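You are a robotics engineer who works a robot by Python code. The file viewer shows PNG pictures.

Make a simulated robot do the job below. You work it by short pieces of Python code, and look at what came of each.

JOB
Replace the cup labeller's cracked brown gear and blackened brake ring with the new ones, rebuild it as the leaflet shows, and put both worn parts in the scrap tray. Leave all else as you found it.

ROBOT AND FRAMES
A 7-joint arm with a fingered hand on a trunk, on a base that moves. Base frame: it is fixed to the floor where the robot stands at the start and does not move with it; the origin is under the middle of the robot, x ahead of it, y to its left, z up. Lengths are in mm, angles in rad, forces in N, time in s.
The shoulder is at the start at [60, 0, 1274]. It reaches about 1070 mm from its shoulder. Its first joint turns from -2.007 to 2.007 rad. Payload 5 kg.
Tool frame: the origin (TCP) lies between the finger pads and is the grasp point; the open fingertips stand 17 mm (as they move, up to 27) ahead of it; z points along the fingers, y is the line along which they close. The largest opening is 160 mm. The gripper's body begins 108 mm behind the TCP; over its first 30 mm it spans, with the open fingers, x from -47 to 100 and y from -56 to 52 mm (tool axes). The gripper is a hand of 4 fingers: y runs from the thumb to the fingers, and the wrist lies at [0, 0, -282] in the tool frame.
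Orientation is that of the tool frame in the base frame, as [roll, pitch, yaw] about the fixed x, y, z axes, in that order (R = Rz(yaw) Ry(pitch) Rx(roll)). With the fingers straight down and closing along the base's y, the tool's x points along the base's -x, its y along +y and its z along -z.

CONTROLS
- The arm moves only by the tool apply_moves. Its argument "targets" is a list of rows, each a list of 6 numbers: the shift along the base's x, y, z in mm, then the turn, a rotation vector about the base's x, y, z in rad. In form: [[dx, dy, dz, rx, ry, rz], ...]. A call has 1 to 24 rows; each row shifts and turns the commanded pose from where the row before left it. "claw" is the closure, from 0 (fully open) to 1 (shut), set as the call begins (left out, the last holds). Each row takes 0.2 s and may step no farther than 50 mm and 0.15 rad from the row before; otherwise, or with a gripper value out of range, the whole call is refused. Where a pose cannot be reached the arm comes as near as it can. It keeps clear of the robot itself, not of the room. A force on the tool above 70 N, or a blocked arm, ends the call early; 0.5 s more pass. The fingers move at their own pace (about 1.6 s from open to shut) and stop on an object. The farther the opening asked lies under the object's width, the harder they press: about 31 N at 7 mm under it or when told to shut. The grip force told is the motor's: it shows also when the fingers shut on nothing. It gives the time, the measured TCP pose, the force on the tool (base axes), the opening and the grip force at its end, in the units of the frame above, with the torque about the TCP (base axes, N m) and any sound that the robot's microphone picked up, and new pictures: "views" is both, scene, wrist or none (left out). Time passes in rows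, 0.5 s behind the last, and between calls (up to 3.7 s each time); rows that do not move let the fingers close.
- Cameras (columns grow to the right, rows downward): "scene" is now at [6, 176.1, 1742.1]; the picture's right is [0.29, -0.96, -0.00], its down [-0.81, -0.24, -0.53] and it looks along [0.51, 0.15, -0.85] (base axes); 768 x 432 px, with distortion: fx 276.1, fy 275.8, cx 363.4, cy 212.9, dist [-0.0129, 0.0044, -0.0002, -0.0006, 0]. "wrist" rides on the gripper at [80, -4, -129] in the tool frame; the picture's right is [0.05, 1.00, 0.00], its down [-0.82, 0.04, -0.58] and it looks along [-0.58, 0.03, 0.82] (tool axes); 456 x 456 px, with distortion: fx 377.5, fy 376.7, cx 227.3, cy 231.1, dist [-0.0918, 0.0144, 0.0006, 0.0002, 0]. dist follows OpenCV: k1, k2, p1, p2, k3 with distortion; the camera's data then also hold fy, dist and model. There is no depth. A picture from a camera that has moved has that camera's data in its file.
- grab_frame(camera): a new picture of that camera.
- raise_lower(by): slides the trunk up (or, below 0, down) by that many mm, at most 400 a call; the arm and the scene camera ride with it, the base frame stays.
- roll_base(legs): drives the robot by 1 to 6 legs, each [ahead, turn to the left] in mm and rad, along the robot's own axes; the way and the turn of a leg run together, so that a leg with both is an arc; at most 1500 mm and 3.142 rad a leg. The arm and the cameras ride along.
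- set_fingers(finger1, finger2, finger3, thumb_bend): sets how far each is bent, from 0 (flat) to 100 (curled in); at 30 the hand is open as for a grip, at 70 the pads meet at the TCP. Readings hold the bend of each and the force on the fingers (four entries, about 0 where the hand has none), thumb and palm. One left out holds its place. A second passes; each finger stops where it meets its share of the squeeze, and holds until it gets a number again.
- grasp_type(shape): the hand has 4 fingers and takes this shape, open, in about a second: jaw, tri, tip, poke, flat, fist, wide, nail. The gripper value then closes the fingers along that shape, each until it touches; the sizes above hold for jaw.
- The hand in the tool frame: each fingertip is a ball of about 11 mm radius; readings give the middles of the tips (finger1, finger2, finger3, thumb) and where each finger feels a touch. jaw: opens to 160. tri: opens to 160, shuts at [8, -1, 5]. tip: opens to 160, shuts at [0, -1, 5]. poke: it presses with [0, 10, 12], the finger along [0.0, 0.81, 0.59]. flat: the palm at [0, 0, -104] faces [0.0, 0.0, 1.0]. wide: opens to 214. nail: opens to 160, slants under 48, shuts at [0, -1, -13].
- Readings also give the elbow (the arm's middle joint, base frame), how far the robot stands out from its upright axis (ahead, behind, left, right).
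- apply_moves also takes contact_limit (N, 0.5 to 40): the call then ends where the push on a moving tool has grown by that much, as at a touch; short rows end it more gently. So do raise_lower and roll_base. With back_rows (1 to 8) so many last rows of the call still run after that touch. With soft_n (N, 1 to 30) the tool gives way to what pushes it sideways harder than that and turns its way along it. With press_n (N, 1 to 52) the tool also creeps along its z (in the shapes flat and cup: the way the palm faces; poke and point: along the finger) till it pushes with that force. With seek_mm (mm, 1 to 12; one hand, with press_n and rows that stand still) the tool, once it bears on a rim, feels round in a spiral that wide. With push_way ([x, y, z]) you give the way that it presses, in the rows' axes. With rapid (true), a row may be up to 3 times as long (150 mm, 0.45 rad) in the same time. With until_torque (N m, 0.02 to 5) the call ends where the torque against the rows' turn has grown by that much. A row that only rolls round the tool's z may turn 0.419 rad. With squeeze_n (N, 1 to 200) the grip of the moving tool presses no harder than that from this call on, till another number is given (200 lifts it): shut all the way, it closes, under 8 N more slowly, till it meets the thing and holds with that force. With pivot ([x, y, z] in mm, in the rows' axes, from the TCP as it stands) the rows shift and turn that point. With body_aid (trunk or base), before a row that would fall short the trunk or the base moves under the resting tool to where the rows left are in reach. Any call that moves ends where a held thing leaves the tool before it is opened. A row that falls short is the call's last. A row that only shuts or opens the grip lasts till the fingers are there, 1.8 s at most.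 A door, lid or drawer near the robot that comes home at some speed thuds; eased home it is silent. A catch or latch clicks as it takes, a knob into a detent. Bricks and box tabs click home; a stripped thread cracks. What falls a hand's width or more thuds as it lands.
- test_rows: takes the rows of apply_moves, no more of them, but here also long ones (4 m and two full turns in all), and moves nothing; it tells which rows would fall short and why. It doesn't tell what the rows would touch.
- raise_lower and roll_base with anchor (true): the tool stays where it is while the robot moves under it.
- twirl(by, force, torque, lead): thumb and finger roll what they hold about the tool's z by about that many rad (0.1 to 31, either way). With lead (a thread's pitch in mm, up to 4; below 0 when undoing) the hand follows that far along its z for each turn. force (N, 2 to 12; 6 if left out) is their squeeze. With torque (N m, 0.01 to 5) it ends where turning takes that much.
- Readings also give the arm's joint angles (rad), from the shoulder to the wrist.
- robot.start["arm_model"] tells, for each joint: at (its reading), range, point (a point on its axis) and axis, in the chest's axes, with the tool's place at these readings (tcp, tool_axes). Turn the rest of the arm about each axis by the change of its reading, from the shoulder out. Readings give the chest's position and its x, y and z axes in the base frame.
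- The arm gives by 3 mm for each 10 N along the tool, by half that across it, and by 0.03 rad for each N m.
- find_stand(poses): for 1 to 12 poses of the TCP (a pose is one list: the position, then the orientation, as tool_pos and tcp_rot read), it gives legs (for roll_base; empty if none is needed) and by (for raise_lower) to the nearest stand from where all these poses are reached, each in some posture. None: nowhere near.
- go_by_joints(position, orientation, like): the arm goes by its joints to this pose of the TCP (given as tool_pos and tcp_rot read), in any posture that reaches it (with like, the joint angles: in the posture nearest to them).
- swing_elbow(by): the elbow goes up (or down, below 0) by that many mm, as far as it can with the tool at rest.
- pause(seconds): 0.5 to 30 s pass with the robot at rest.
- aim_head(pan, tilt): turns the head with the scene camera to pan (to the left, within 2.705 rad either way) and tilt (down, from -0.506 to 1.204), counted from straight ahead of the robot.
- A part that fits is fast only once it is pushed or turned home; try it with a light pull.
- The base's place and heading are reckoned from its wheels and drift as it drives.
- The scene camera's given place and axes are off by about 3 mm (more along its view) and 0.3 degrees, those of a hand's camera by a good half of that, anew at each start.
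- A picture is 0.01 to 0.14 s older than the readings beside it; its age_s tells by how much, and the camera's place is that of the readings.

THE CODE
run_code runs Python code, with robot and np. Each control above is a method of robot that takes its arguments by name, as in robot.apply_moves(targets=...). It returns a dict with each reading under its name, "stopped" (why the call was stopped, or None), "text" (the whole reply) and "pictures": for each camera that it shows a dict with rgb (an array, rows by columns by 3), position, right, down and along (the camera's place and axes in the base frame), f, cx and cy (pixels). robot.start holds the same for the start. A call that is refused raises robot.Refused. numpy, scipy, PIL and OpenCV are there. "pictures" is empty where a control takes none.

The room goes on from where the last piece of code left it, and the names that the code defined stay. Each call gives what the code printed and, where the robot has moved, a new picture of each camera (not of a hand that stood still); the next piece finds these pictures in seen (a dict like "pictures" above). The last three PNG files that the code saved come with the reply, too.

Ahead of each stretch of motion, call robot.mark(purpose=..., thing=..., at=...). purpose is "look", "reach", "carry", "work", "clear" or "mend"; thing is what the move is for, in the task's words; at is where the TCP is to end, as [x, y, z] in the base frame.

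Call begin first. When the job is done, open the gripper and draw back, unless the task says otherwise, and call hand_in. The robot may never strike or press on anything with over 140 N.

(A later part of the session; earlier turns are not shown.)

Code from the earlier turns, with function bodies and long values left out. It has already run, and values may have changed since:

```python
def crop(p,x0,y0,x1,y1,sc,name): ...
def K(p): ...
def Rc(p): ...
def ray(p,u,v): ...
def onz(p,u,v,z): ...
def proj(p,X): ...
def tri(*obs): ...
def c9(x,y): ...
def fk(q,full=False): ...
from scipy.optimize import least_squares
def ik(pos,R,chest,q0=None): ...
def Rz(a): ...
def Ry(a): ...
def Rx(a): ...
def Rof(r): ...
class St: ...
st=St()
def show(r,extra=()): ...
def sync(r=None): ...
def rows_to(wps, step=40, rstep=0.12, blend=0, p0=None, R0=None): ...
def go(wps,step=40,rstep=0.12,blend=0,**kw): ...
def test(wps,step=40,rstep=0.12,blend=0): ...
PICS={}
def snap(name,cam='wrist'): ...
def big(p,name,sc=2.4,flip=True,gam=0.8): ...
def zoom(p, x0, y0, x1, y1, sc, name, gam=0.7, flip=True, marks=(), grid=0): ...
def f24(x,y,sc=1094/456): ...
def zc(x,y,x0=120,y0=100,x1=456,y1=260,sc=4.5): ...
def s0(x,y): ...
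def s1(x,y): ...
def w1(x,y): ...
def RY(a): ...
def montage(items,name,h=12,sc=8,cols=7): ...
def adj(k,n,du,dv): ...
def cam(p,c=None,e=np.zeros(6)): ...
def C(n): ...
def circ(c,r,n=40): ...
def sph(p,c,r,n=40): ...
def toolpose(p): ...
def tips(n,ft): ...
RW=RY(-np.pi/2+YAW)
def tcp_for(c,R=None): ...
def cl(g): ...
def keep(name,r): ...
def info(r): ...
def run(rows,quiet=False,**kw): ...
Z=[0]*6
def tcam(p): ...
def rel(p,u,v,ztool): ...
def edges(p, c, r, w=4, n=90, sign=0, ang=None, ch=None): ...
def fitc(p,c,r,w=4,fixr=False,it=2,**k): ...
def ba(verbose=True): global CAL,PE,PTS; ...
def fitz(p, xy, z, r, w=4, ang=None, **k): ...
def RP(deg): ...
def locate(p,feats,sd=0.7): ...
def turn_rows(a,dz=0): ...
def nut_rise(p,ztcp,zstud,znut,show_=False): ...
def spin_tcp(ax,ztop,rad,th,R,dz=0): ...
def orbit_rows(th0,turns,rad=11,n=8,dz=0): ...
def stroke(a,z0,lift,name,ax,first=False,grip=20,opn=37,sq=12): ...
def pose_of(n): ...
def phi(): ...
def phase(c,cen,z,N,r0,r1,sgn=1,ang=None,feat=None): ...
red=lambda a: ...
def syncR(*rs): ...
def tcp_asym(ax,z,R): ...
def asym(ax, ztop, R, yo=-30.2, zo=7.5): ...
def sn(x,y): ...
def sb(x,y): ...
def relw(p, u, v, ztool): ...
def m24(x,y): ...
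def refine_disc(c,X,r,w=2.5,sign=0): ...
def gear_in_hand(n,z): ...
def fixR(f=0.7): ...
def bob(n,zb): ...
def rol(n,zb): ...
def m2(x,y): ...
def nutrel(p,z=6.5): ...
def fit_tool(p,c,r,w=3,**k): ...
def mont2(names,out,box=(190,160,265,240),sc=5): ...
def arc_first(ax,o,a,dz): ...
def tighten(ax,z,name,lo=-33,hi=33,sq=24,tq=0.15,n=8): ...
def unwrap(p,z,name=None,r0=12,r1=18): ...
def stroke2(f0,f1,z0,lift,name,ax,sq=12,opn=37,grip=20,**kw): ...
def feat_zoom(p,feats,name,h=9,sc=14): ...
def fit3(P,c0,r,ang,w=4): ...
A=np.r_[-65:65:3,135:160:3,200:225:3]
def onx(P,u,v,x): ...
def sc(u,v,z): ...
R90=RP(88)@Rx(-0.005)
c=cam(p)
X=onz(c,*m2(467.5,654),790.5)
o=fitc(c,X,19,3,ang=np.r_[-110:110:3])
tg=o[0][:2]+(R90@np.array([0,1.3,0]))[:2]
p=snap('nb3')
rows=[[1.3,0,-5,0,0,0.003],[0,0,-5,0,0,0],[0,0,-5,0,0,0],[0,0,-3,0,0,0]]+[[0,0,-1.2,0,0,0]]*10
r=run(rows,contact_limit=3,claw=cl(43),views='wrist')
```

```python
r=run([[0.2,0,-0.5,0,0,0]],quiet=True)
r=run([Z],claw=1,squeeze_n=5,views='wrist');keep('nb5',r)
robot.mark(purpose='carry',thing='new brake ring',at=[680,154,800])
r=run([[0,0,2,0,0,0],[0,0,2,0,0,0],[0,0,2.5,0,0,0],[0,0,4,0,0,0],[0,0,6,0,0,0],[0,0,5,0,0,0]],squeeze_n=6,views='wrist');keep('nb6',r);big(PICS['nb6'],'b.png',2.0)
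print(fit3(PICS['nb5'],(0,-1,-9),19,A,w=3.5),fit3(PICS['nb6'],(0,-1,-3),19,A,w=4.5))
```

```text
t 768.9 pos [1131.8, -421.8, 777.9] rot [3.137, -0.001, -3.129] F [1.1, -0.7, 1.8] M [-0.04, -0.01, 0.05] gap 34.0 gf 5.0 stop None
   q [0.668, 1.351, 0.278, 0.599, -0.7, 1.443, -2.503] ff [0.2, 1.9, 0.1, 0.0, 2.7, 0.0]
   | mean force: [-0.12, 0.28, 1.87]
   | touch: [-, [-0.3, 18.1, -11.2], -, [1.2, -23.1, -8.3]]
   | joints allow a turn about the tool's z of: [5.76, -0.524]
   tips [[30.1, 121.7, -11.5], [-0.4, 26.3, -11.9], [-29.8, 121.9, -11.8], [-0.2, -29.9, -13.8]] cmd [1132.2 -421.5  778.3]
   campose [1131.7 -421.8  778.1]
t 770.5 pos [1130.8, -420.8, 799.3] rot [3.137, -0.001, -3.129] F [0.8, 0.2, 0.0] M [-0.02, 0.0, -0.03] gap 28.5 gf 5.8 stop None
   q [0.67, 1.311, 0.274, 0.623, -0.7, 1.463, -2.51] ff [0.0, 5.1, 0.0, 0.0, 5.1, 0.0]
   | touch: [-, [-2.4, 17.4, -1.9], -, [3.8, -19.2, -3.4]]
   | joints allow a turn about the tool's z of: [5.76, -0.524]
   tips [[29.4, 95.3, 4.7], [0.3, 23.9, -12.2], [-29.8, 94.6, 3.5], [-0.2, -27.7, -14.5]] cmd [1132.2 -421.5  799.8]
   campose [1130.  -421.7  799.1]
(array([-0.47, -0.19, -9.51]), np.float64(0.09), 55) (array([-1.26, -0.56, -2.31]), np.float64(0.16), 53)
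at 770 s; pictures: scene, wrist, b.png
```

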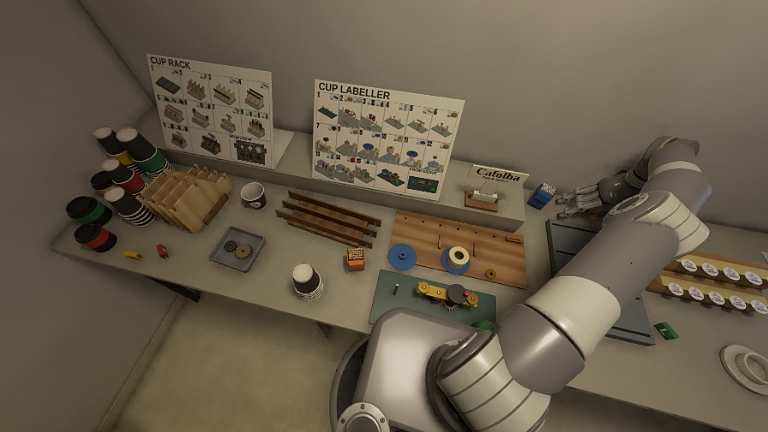

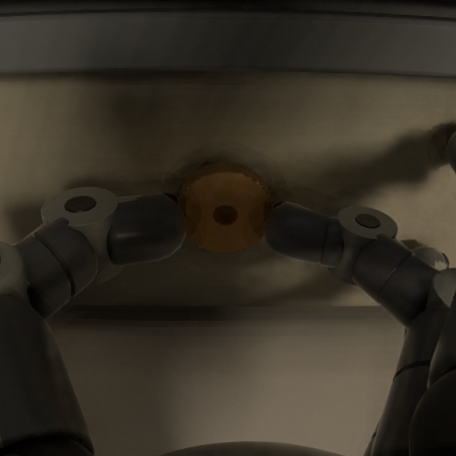

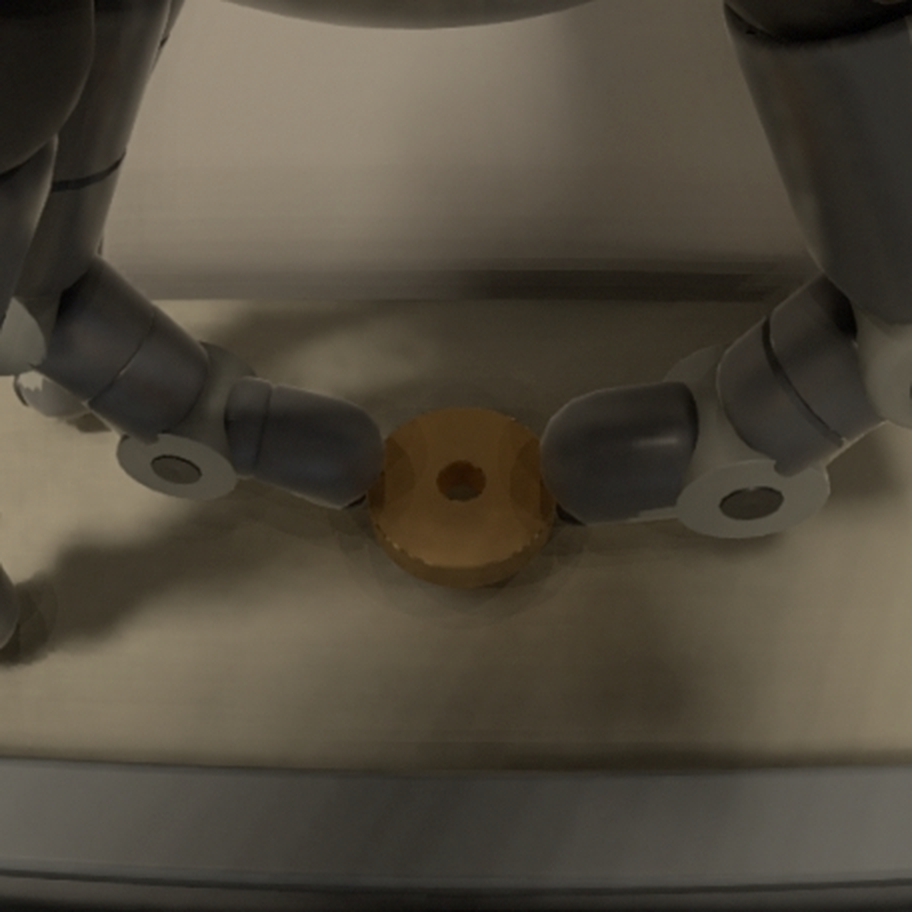

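```python
r=run([[-1,0,6,0,0,0],[-3,0,12,0,0,0],[-3,0,14,0,0,0],[-2,0,9,0,0,0]],squeeze_n=7,views='wrist');keep('nb7',r);print(fit3(PICS['nb7'],(-1,-0.6,-2.3),19,A,w=3))
assert not r['stopped'] and r['finger_gap']>25
x0=r['robot x, y, heading'][0]
r=robot.roll_base(legs=[[-186,0]]);st.r=r;show(r);print(r['robot x, y, heading'],r['chest position'])
p=snap('nb8');big(p,'a.png',2.0);print(toolpose(p)[0],fit3(p,(-1,-0.6,-2.3),19,A,w=3))
```

```text
t 771.7 pos [1122.7, -421.3, 841.3] rot [3.137, 0.0, -3.129] F [0.2, 0.4, -1.2] M [-0.01, 0.04, -0.01] gap 28.4 gf 7.4 stop None
   q [0.688, 1.216, 0.274, 0.707, -0.695, 1.478, -2.515] ff [0.0, 6.0, 0.1, 0.0, 5.8, 0.0]
   | touch: [-, [-3.3, 18.0, -2.7], -, [4.4, -19.5, -1.9]]
   | joints allow a turn about the tool's z of: [5.934, -0.524]
   tips [[29.4, 95.3, 4.7], [0.3, 23.9, -12.2], [-29.8, 94.6, 3.5], [-0.2, -27.7, -14.5]] cmd [1123.2 -421.5  840.8]
   campose [1122.3 -421.4  840.9]
(array([-2.07, -0.3 , -1.16]), np.float64(0.1), 51)
t 773.5 pos [935.0, -421.2, 840.7] rot [3.136, 0.0, -3.128] F [0.2, -0.2, -0.6] M [0.01, 0.01, 0.0] gap 28.4 gf 6.9 stop None
   q [0.688, 1.216, 0.274, 0.705, -0.695, 1.48, -2.515] ff [0.0, 5.9, 0.0, 0.0, 5.9, 0.0]
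   | touch: [-, [-3.2, 18.0, -1.7], -, [4.0, -19.0, -2.1]]
[243.8, 0.9, -0.001] [245.6, 2.1, 1113.8]
[ 934.87 -422.12  841.72] (array([-0.26, -0.31, -3.67]), np.float64(0.17), 58)
at 773 s; pictures: scene, wrist, a.png
```

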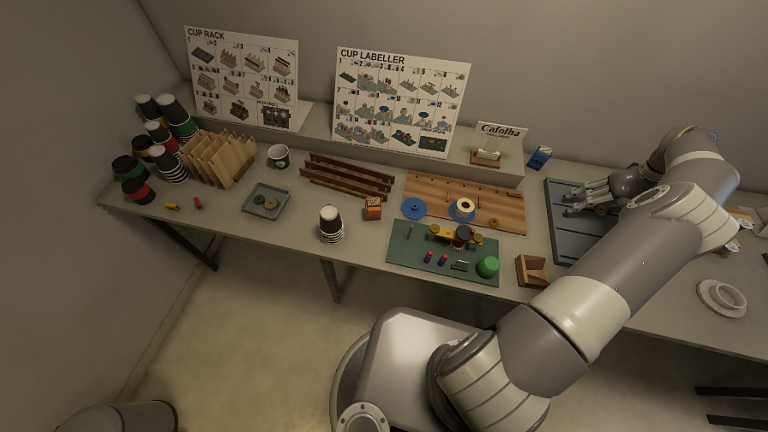

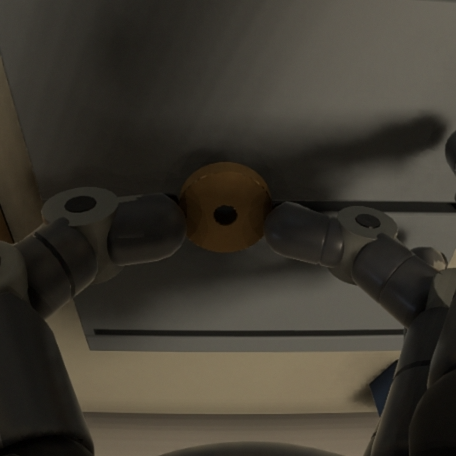

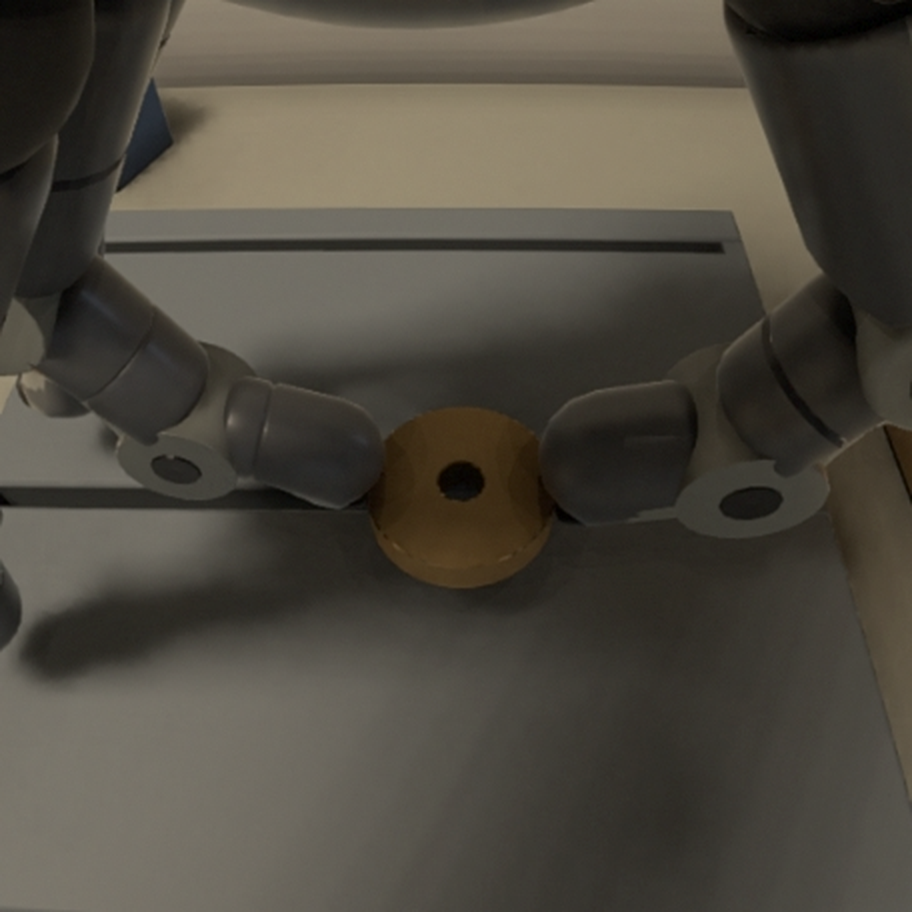

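```python
st.p=np.array([935.0,-421.6,841.1]);fixR(0.8)
robot.mark(purpose='carry',thing='new brake ring',at=[680,154.5,808])
RN=RW@Rx(-0.003)
wps=[((890,-300,885),RP(72)),((790,20,915),RP(25)),((680,154.6,912),RN),((680,154.6,888),RN)]
rows,pe,Re=rows_to(wps,32,0.12,45);print(len(rows))
r=run(rows,views='wrist');keep('nb9',r)
p=snap('nb10');big(p,'a.png',2.0);syncR(r);print(fit3(p,(-1,-0.6,-2.3),19,A,w=3))
```

```text
R err [0.0006, 0.0, -0.006]
22
t 778.3 pos [679.9, 154.6, 887.7] rot [-3.141, -0.001, 1.623] F [0.2, -0.7, 1.5] M [-0.01, -0.01, 0.01] gap 28.2 gf 6.7 stop None
   q [-0.216, 0.3, 0.188, 2.251, -0.274, 0.693, 0.246] ff [0.0, 5.7, 0.0, 0.0, 5.5, 0.0]
   | touch: [-, [-3.6, 17.9, -1.9], -, [2.5, -19.4, -2.3]]
   | joints allow a turn about the tool's z of: [4.712, -3.84]
   tips [[29.4, 95.3, 4.7], [0.3, 23.9, -12.2], [-29.8, 94.6, 3.5], [-0.2, -27.7, -14.5]] cmd [680.  154.6 888. ]
   campose [677.3 154.5 887.2]
R err [0.0001, 0.0041, -0.0002]
(array([-1.95, -0.1 , -1.58]), np.float64(0.11), 51)
at 778 s; pictures: scene, wrist, a.png
```

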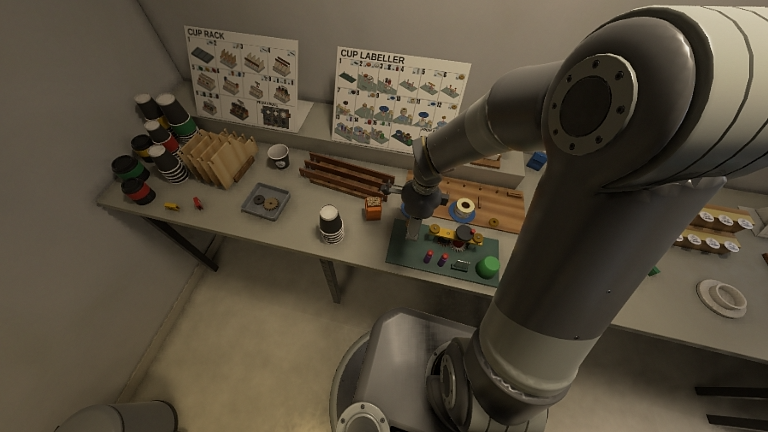

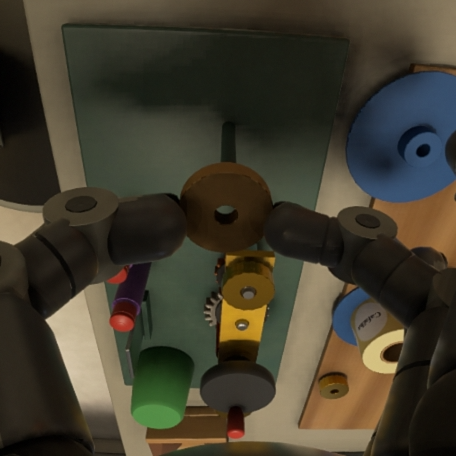

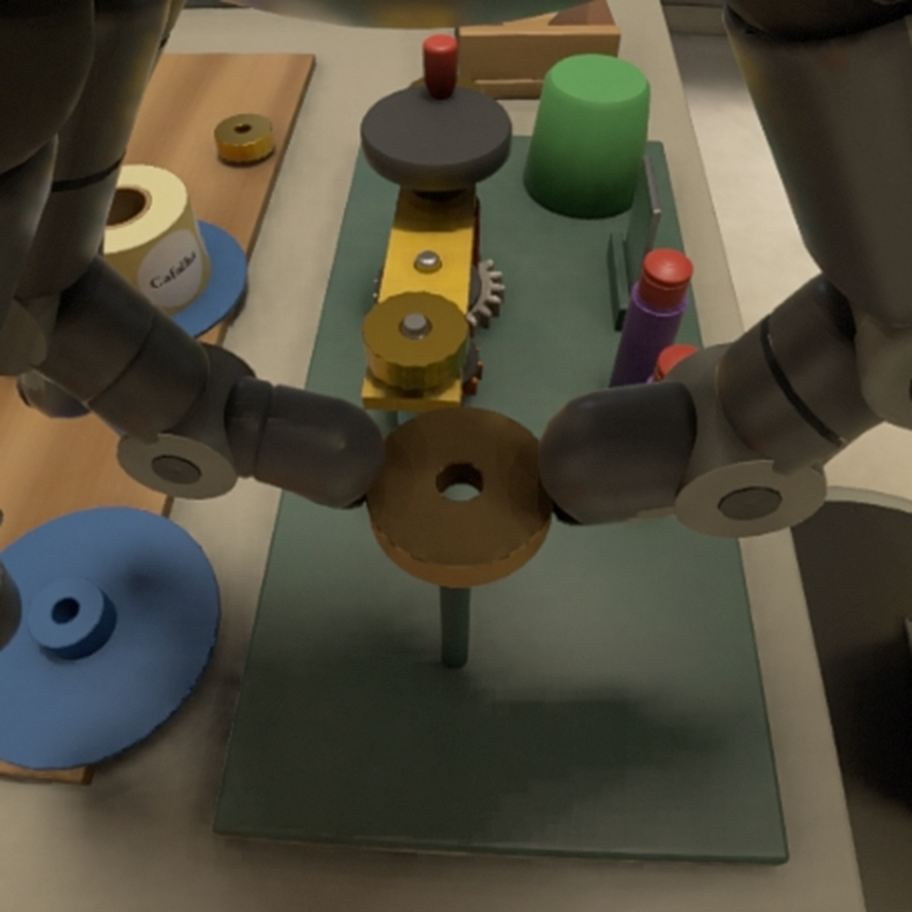

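```python
c,tp,res=locate(p,{'studL':m2(415,322),'studM':m2(428,258),'pBL':m2(215,830),'pFL':m2(788,857),'bFR':m2(315,55),'pBR':m2(360,138)},sd=3);print(tp,res)
def hole(P,z,r=4.65): return fitc(tcam(P),(-0.7,-0.4,z),r,2,fixr=True,ang=np.r_[0:360:5])
for k in ('nb10','nb8','ob14'): print(k,hole(PICS[k],-2.5))
mont2(['ob13','ob14','nb10'],'a.png',box=(170,150,285,260),sc=5)
big(PICS['ob13'],'b.png',2.0)
print('foot',onz(c,*m2(454.5,657),791.7))
```

```text
[678.03 154.13 887.01] [ 0.2  0.1  0.5 -0.3 -0.7 -0.1  0.   0.   0.9 -0.1 -1.4  3. ]
nb10 (array([-1.07,  0.08, -2.5 ]), 4.65, 0.13, 71)
nb8 (array([-1.24, -0.25, -2.5 ]), 4.65, 0.07, 72)
ob14 (array([-0.32, -0.64, -2.5 ]), 4.65, 0.12, 70)
foot [679.14 153.89 791.7 ]
at 778 s; pictures: a.png, b.png
```

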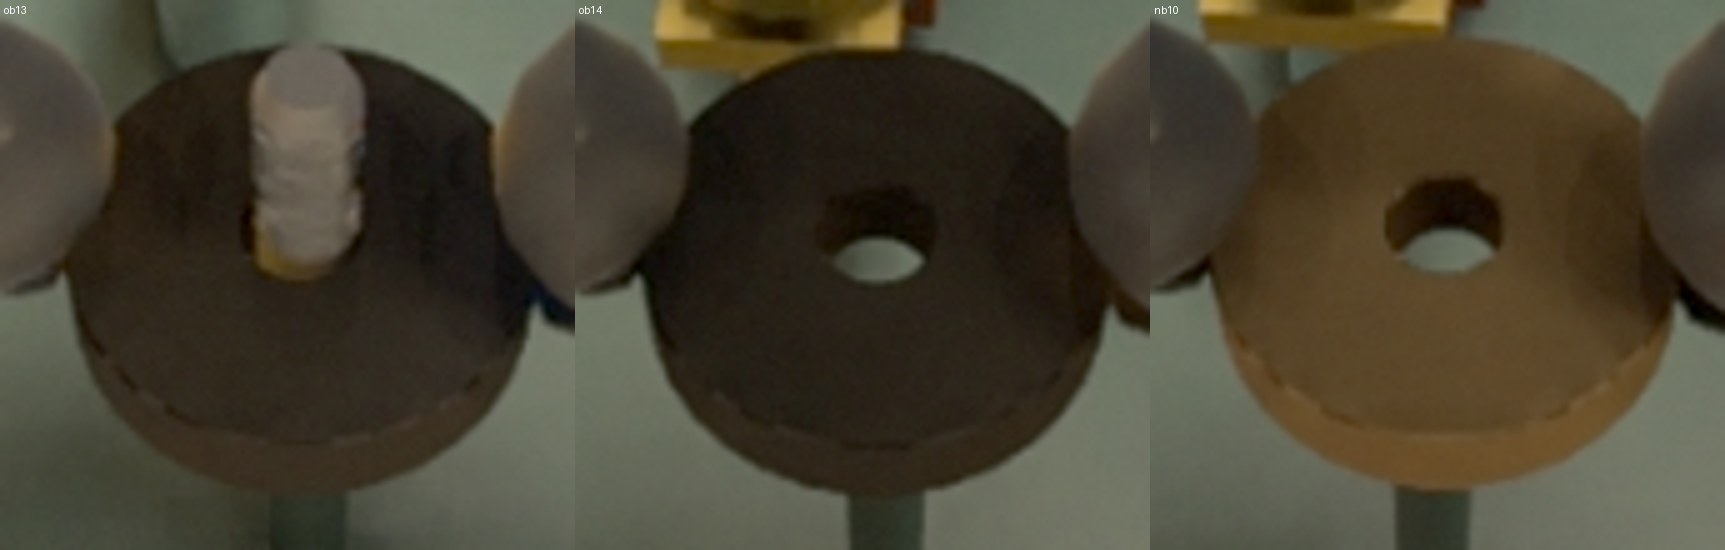

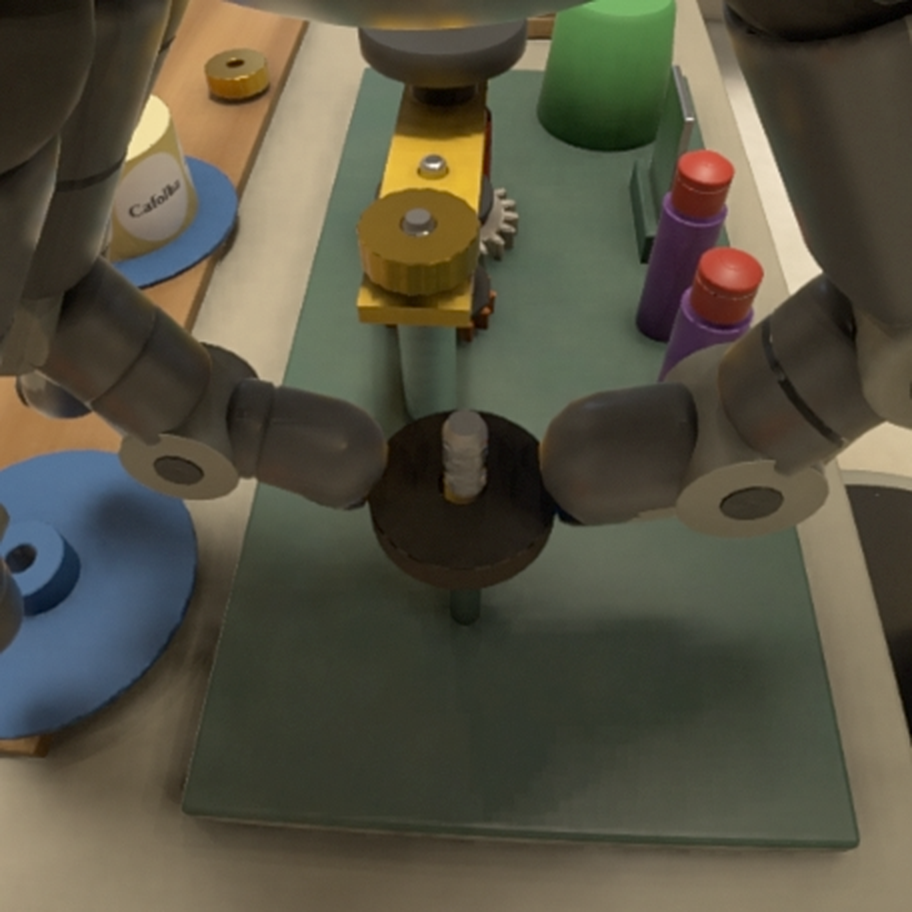

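```python
st.p=np.array([678.4,154.3,887.3]);fixR(0.6)
r=run([[1.1,0.65,-1.5,0,0,0],[0,0,-1.5,0,0,0]],views='wrist',quiet=True);keep('nb11',r)
p=snap('nb12');big(p,'a.png',2.0);print(st.m,hole(p,-2.5))
```

```text
R err [0.0001, 0.0041, -0.0002]
[680.83 156.01 884.08] (array([-1.12,  0.04, -2.5 ]), 4.65, 0.15, 71)
at 779 s; pictures: scene, wrist, a.png
```

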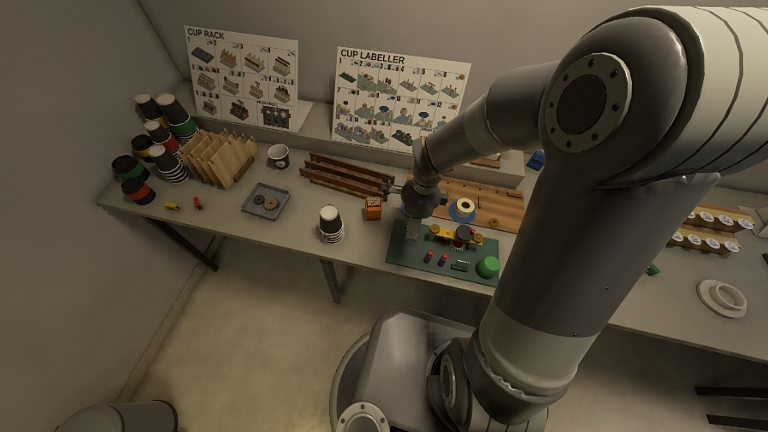

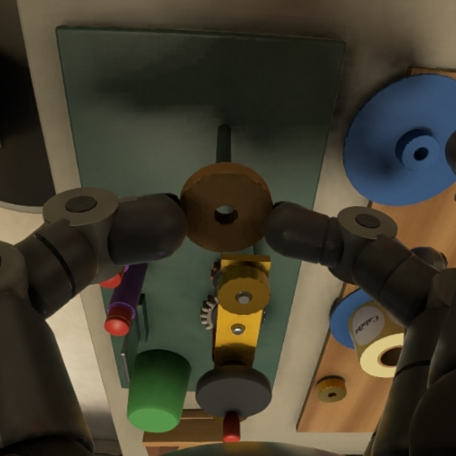

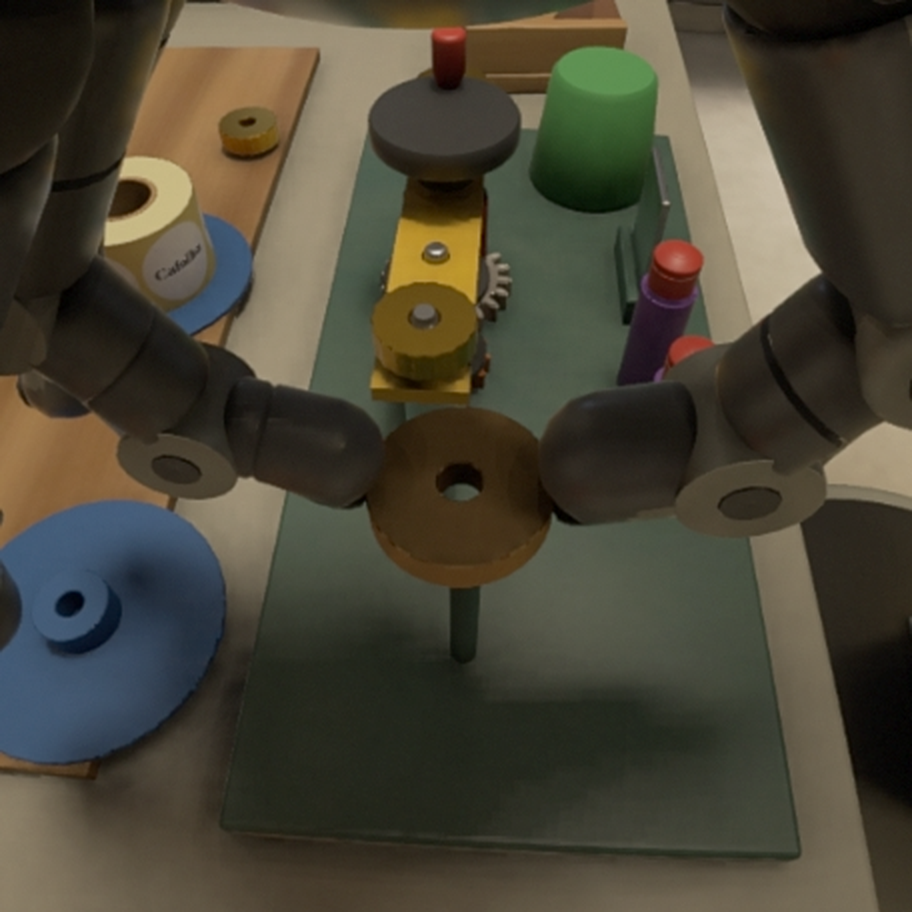

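```python
c,tp,res=locate(p,{'studL':m2(424,313),'studM':m2(435.5,250),'pBL':m2(222,826),'pFL':m2(799,853),'bFR':m2(319,49)},sd=3);print(tp,res)
d=np.array([679.2,154.1])-(tp[:2]+[0.05,-0.7]);print(d)
rows=[[float(d[0]),float(d[1]),-0.8,0,0,0]]+[[0,0,-1.2,0,0,0]]*5+[[0,0,-2,0,0,0]]*4
r=run(rows,contact_limit=1.8,views='wrist');keep('nb13',r);big(PICS['nb13'],'a.png',2.0)
```

```text
[680.42 154.78 884.38] [ 0.1  0.   0.1 -0.1 -0.4  0.2 -0.1 -0.2  0.5  0.2]
[-1.27  0.02]
t 781.0 pos [680.1, 155.5, 878.9] rot [-3.141, -0.001, 1.625] F [0.7, -0.3, -0.2] M [0.0, -0.02, 0.0] gap 28.2 gf 7.6 stop stopped in row 7: the force on the tool changed by as much as was asked; the commanded pose now lies on the row's line, as far along as the tool got
   q [-0.22, 0.321, 0.185, 2.253, -0.274, 0.667, 0.258] ff [0.0, 5.9, 0.0, 0.0, 5.6, 0.1]
   | touch: [-, [-2.2, 17.3, -2.1], -, [3.0, -18.7, -2.2]]
   | joints allow a turn about the tool's z of: [4.712, -3.84]
   | stopped in row 7: the force on the tool changed by as much as was asked; the commanded pose now lies on the row's line, as far along as the tool got
   tips [[29.4, 95.3, 4.7], [0.3, 23.9, -12.2], [-29.8, 94.6, 3.5], [-0.2, -27.7, -14.5]] cmd [678.2 155.  878.7]
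   campose [678.5 155.2 878.6]
at 781 s; pictures: scene, wrist, a.png
```

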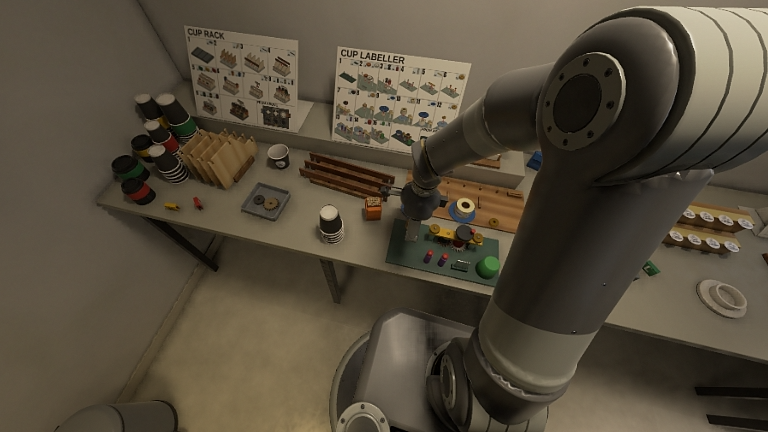

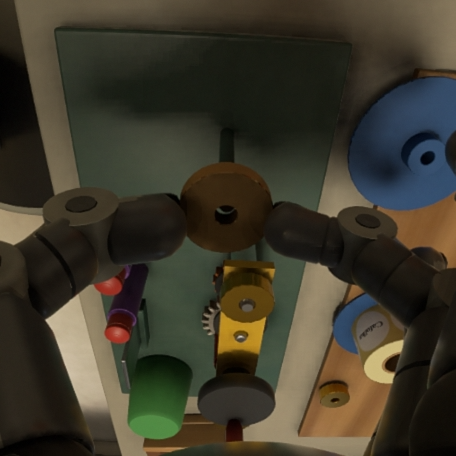

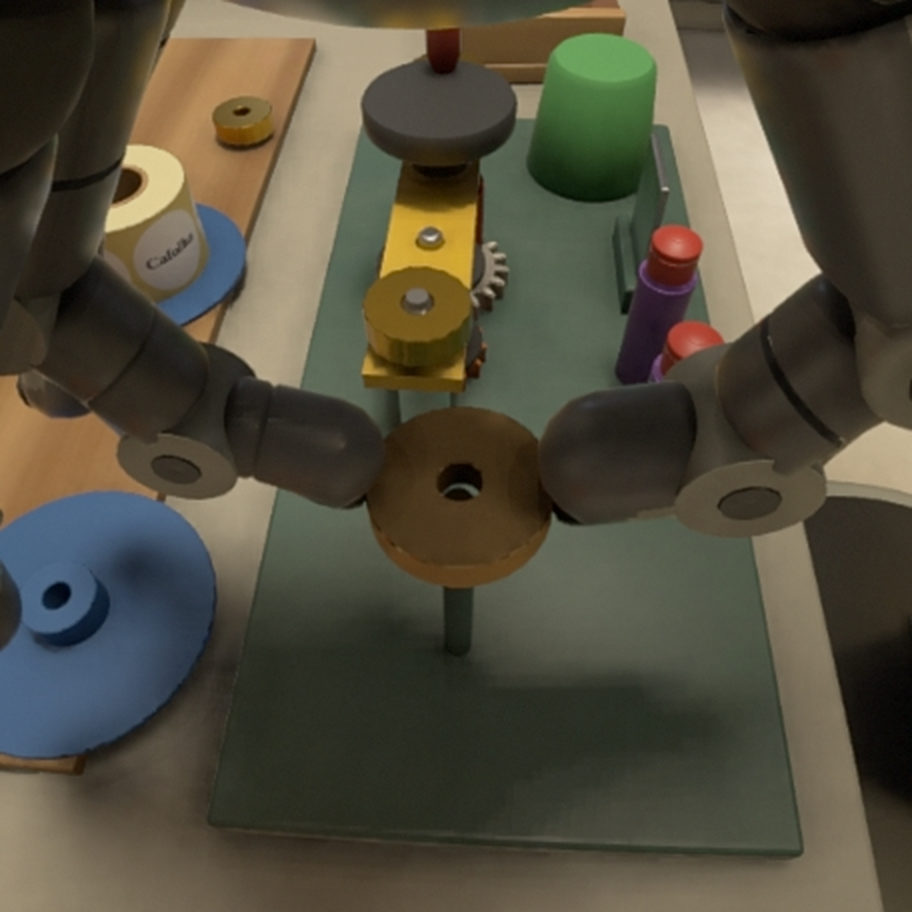

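```python
p=snap('nb14');c,tp,res=locate(PICS['nb13'],{'studL':m2(418,297.5),'studM':m2(430.5,235),'pBL':m2(209,821),'pFL':m2(802,851),'bFR':m2(315,39)},sd=3);print(tp,res)
zoom(p,205,195,245,235,20,'a.png',gam=0.5,marks=[proj(c,circ((679.2,154.2,875),3)) if False else proj(c,[(679.2+3*np.cos(t),154.2+3*np.sin(t),875) for t in np.linspace(0,6.28,24)])])
print(hole(p,-2.5))
```

```text
[678.88 154.6  878.28] [ 0.3  0.5  0.2 -0.1 -0.8 -0.2  0.  -0.   0.2 -0.1]
(array([-1.07, -0.05, -2.5 ]), 4.65, 0.17, 70)
at 781 s; pictures: a.png
```

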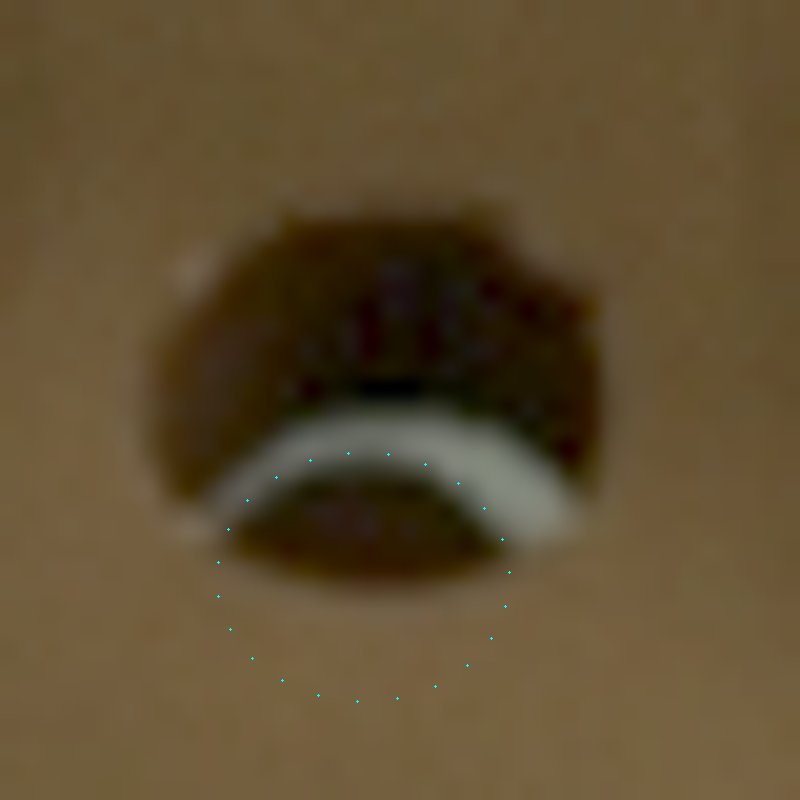

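```python
pts=[(400,405),(215,505),(300,425),(500,432),(575,505)]
for zt in (4,5,6):
    X=np.array([rel(p,245-x/20-.5,235-y/20-.5,zt) for x,y in pts])
    s_=least_squares(lambda q:np.hypot(X[:,0]-q[0],X[:,1]-q[1])-4.65,[0,0]);print(zt,s_.x.round(2),s_.fun.round(2))
X=np.array([rel(p,245-x/20-.5,235-y/20-.5,878.3-875) for x,y in [(365,465),(230,540),(500,540),(290,488),(445,488)]])
s_=least_squares(lambda q:np.hypot(X[:,0]-q[0],X[:,1]-q[1])-3.0,[0,0]);print('stud',s_.x.round(2),s_.fun.round(2))
# outer rim, top and bottom, near side
tc=tcam(p)
print(fitc(tc,(-1,0,-2.5),19,2,fixr=True,ang=np.r_[-50:50:3]),fitc(tc,(-1,0,-2.5),19,2,fixr=True,ang=np.r_[140:220:3]),fitc(tc,(-0.5,0,6),19,2,fixr=True,ang=np.r_[-50:50:3]))
P=PICS['ob14'];tc=tcam(P)
print(fitc(tc,(-0.3,-0.6,-2.5),19,2,fixr=True,ang=np.r_[-50:50:3]),fitc(tc,(-0.3,-0.6,-2.5),19,2,fixr=True,ang=np.r_[140:220:3]),fitc(tc,(-0.5,0,6),19,2,fixr=True,ang=np.r_[-50:50:3]))
P=PICS['nb4'];tc=tcam(P)
print(fitc(tc,(-0.5,-1.3,-9),19,2,fixr=True,ang=np.r_[-50:50:3]),fitc(tc,(-0.5,-1.3,-9),19,2,fixr=True,ang=np.r_[140:220:3]),fitc(tc,(-0.5,-1.3,-0.5),19,2,fixr=True,ang=np.r_[-50:50:3]))
```

```text
4 [-0.31 -0.38] [ 0.15 -0.25  0.08  0.03 -0.24]
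5 [-0.96 -0.36] [ 0.15 -0.24  0.08  0.03 -0.23]
6 [-1.61 -0.33] [ 0.14 -0.23  0.08  0.03 -0.22]
stud [-0.1   0.21] [ 0.05  0.05  0.02 -0.07 -0.02]
(array([-1.2 ,  0.59, -2.5 ]), 19, 0.21, 29) (array([-1.25, -0.37, -2.5 ]), 19, 0.09, 27) (array([-1.12, -0.11,  6.  ]), 19, 0.05, 34)
(array([-0.13, -0.6 , -2.5 ]), 19, 0.06, 20) (array([-0.06, -0.8 , -2.5 ]), 19, 0.08, 27) (array([-0.5 , -0.56,  6.  ]), 19, 0.05, 34)
(array([-0.51, -1.19, -9.  ]), 19, 0.11, 34) (array([-0.53, -1.28, -9.  ]), 19, 0.12, 27) (array([-0.61, -1.18, -0.5 ]), 19, 0.01, 34)
at 781 s; pictures: none, as the robot has not moved
```

```python
rows=[[0.4,0.9,-0.5,0,0,0]]+[[0,0,-1.5,0,0,0]]*3+[[0,0,-4,0,0,0]]*4
r=run(rows,contact_limit=2.5,views='wrist');keep('nb15',r);big(PICS['nb15'],'a.png',2.0)
```

```text
t 783.4 pos [678.4, 156.2, 859.0] rot [-3.141, -0.001, 1.625] F [0.3, -1.5, -0.9] M [-0.01, -0.01, -0.01] gap 28.2 gf 7.5 stop stopped in row 8: the force on the tool changed by as much as was asked; the commanded pose now lies on the row's line, as far along as the tool got
   q [-0.23, 0.368, 0.175, 2.257, -0.276, 0.607, 0.29] ff [0.1, 5.8, 0.1, 0.0, 5.6, 0.1]
   | touch: [-, [-1.3, 17.6, -1.9], -, [0.4, -18.7, -1.9]]
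   | joints allow a turn about the tool's z of: [4.538, -3.84]
   | stopped in row 8: the force on the tool changed by as much as was asked; the commanded pose now lies on the row's line, as far along as the tool got
   tips [[29.4, 95.3, 4.7], [0.3, 23.9, -12.2], [-29.8, 94.6, 3.5], [-0.2, -27.7, -14.5]] cmd [678.6 155.9 859.1]
   campose [678.5 157.5 859.2]
at 783 s; pictures: scene, wrist, a.png
```

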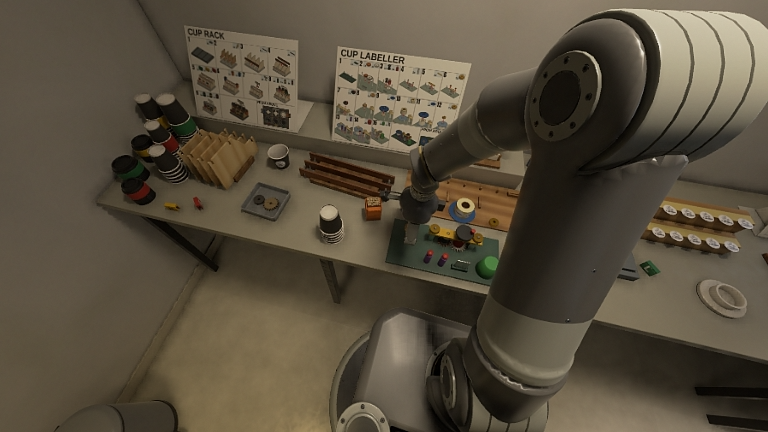

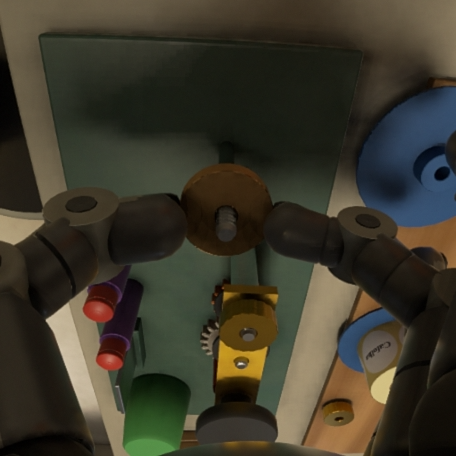

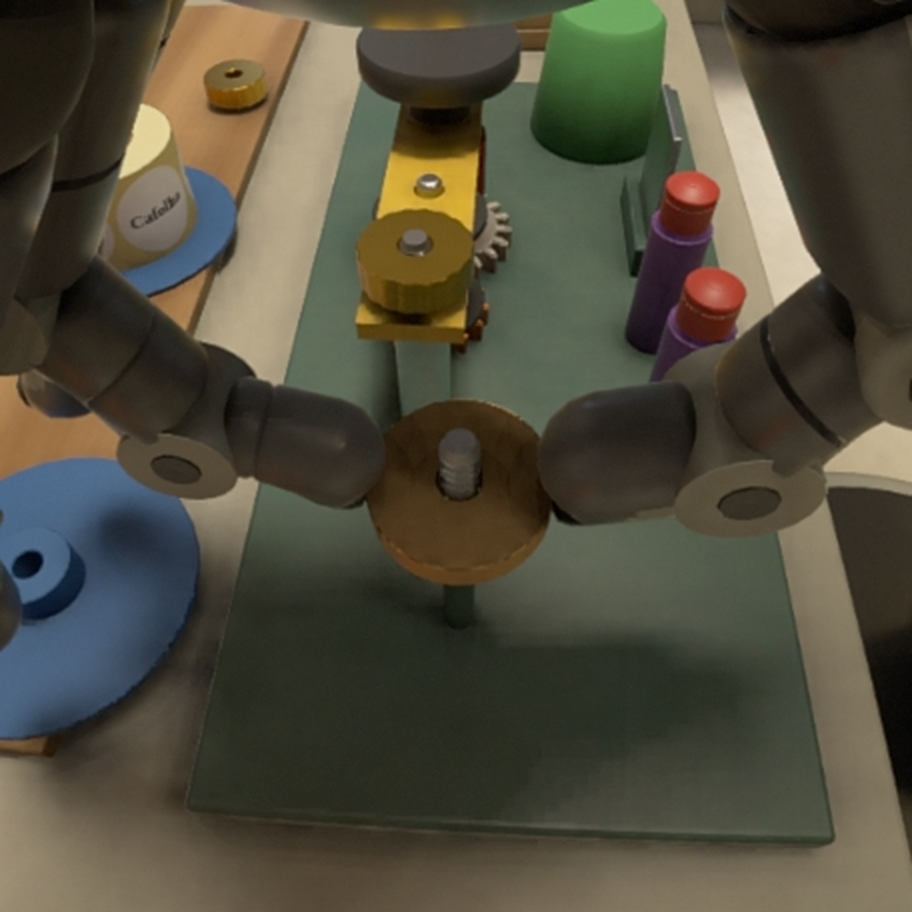

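```python
rows=[[0.3,-1.2,-3,0,0,0]]+[[0,0,-5,0,0,0]]*9+[[0,0,-2,0,0,0]]
r=run(rows,contact_limit=4,views='wrist');keep('nb16',r);big(PICS['nb16'],'a.png',2.0)
```

```text
t 785.9 pos [681.5, 154.5, 809.3] rot [-3.141, -0.001, 1.625] F [-0.3, 0.5, -0.1] M [0.04, 0.04, 0.0] gap 28.1 gf 6.9 stop None
   q [-0.264, 0.489, 0.138, 2.257, -0.278, 0.468, 0.361] ff [0.0, 5.7, 0.0, 0.0, 5.7, 0.0]
   | touch: [-, [-0.2, 17.7, -2.3], -, [-0.3, -18.9, -2.6]]
   | joints allow a turn about the tool's z of: [4.538, -4.014]
   tips [[29.4, 95.3, 4.7], [0.3, 23.9, -12.2], [-29.8, 94.6, 3.5], [-0.2, -27.7, -14.5]] cmd [678.9 154.7 809.1]
   campose [680.8 156.4 809.4]
at 786 s; pictures: scene, wrist, a.png
```

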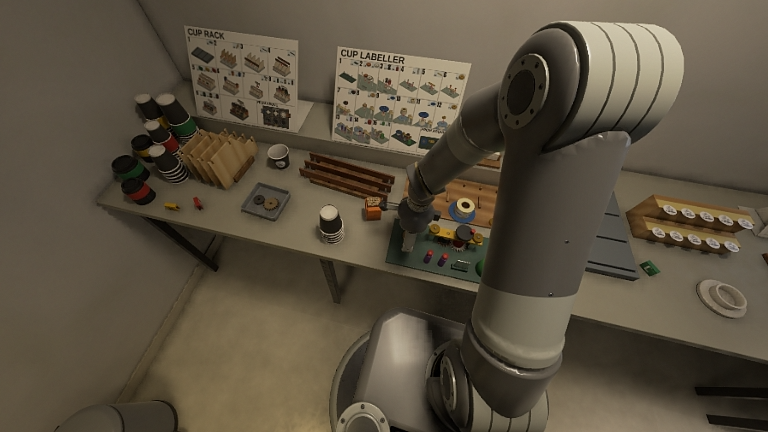

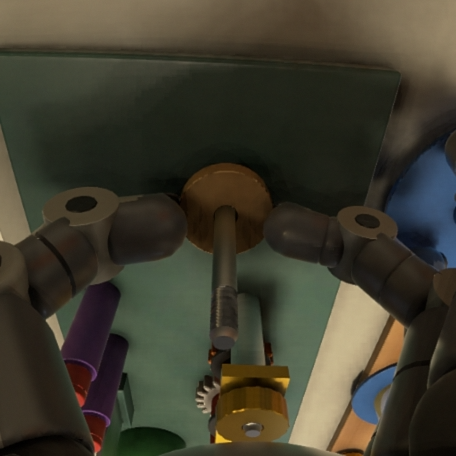

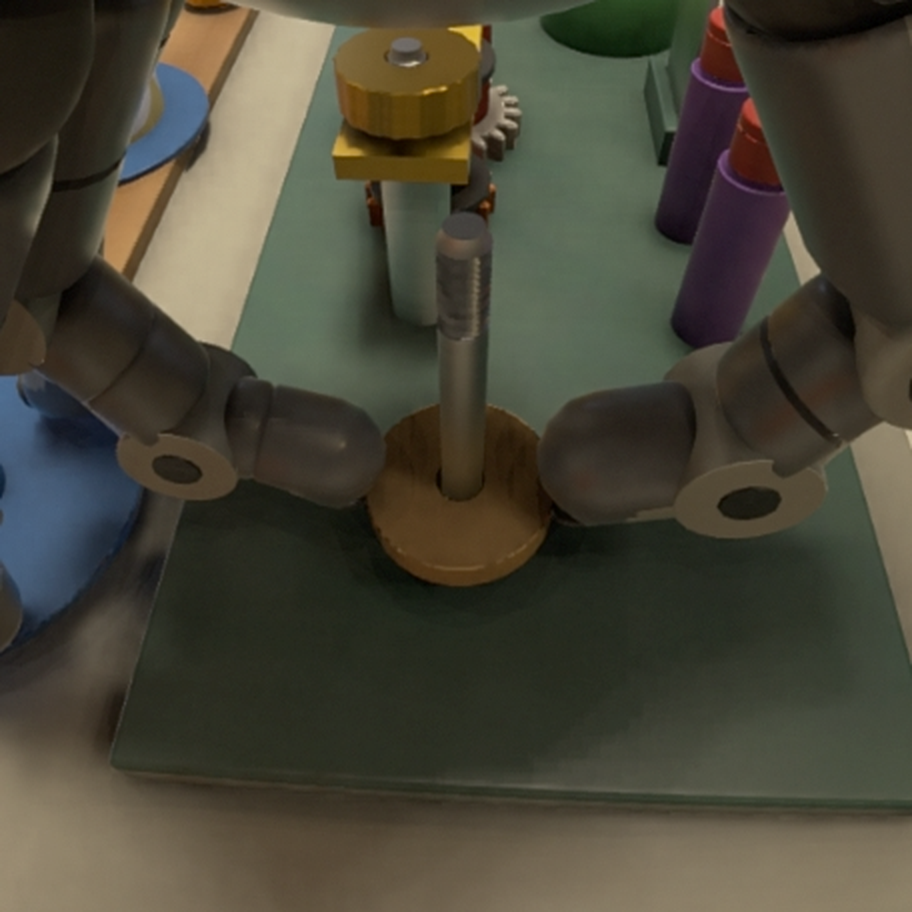

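```python
st.p=np.array([680.3,155.0,809.2])
r=run([[0,0,-1.5,0,0,0]],quiet=True)
robot.mark(purpose='clear',thing='new brake ring',at=[680,155,890])
r=run([Z,[0,0,4,0,0,0],[0,0,18,0,0,0],[0,0,28,0,0,0],[0,0,14,0,0,0]],claw=cl(44),views='wrist');keep('nb17',r);big(PICS['nb17'],'a.png',2.0)
```

```text
t 788.8 pos [679.2, 155.6, 870.3] rot [-3.141, -0.001, 1.625] F [0.0, -0.1, 0.4] M [-0.02, 0.0, 0.04] gap 42.9 gf 0.1 stop None
   q [-0.227, 0.34, 0.178, 2.257, -0.272, 0.641, 0.269] ff [0.1, 0.0, 0.1, 0.0, 0.0, 0.1]
   | joints allow a turn about the tool's z of: [4.712, -3.84]
   tips [[30.4, 125.4, -15.2], [0.0, 33.2, -11.8], [-29.7, 124.5, -14.5], [0.2, -34.9, -13.7]] cmd [680.3 155.  871.7]
   campose [678.7 155.8 870.2]
at 789 s; pictures: scene, wrist, a.png
```

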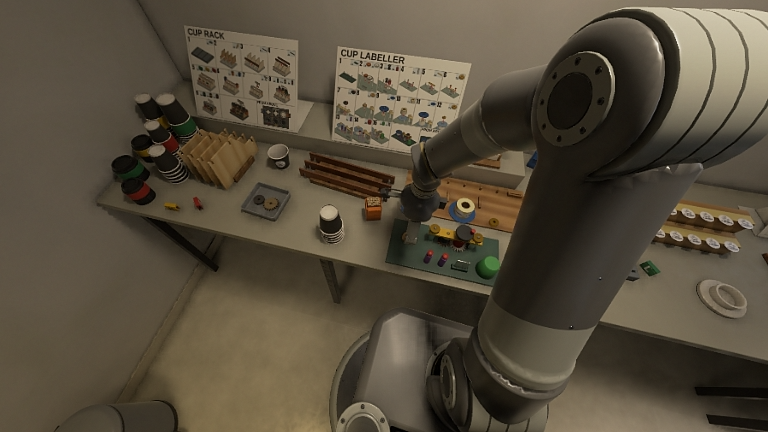

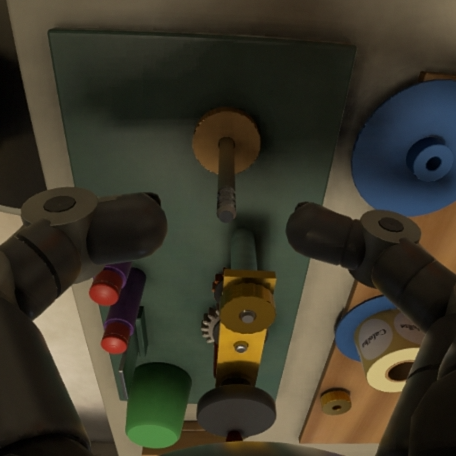

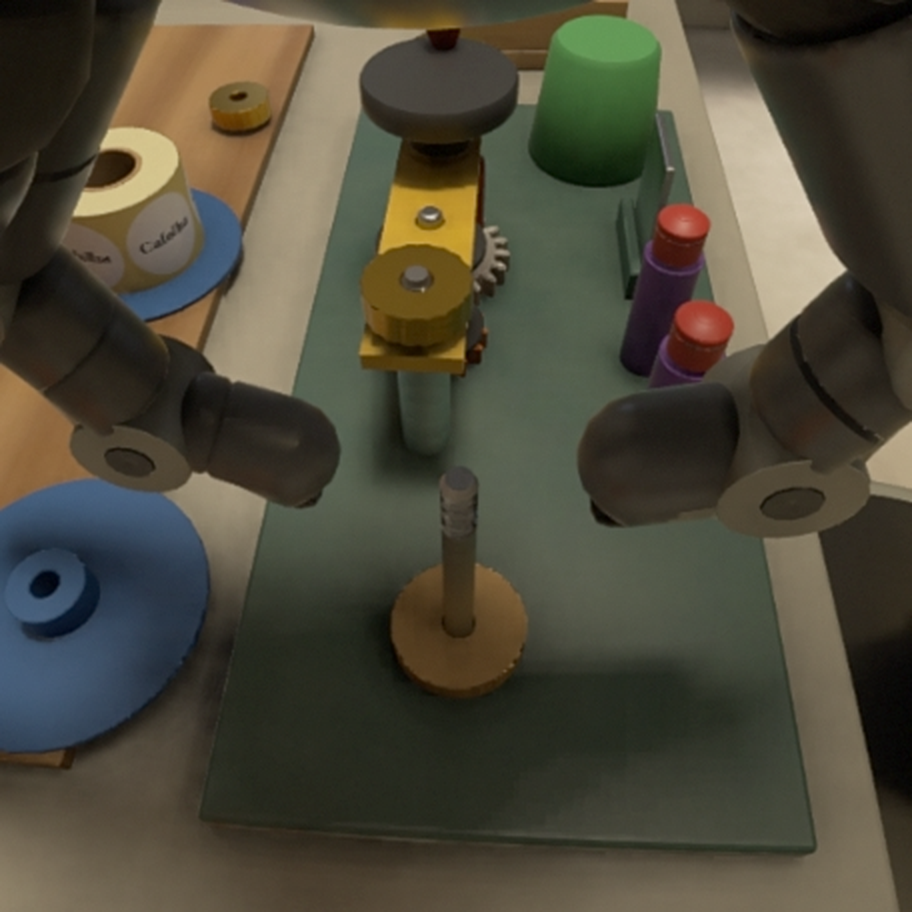

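```python
p=PICS['nb17']
c,tp,res=locate(p,{'studS':m2(459,478),'studL':m2(416.5,273),'studM':m2(429.5,213.5),'pBL':m2(201,815),'pFL':m2(816,850),'bFR':m2(313,27)},sd=2);print(tp,res)
print(fitc(c,(679.2,154.2,800.3),19,3,ang=np.r_[-60:40:3,140:240:3]))
X=onz(c,*m2(44,584),803);print('flange A hub',X,fitc(c,(X[0],X[1],791),45,4,ang=np.r_[100:270:3]))
for k in ('lf0','lf1'): print(k,PICS[k]['rgb'].shape)
big(PICS['lf0'],'a.png',3.0,flip=True,gam=0.8);big(PICS['lf1'],'b.png',3.0,flip=True,gam=0.8)
```

```text
[678.9  154.52 869.48] [ 0.2 -0.   0.1 -0.  -0.1 -0.1 -0.3 -1.3 -0.   1.   0.   0.5]
(array([678.79, 153.93, 800.3 ]), np.float64(18.99), 0.15, 68)
flange A hub [799.18 157.12 803.  ] (array([798.92, 157.19, 791.  ]), np.float64(44.46), 0.18, 51)
lf0 (456, 456, 3)
lf1 (456, 456, 3)
at 789 s; pictures: a.png, b.png
```

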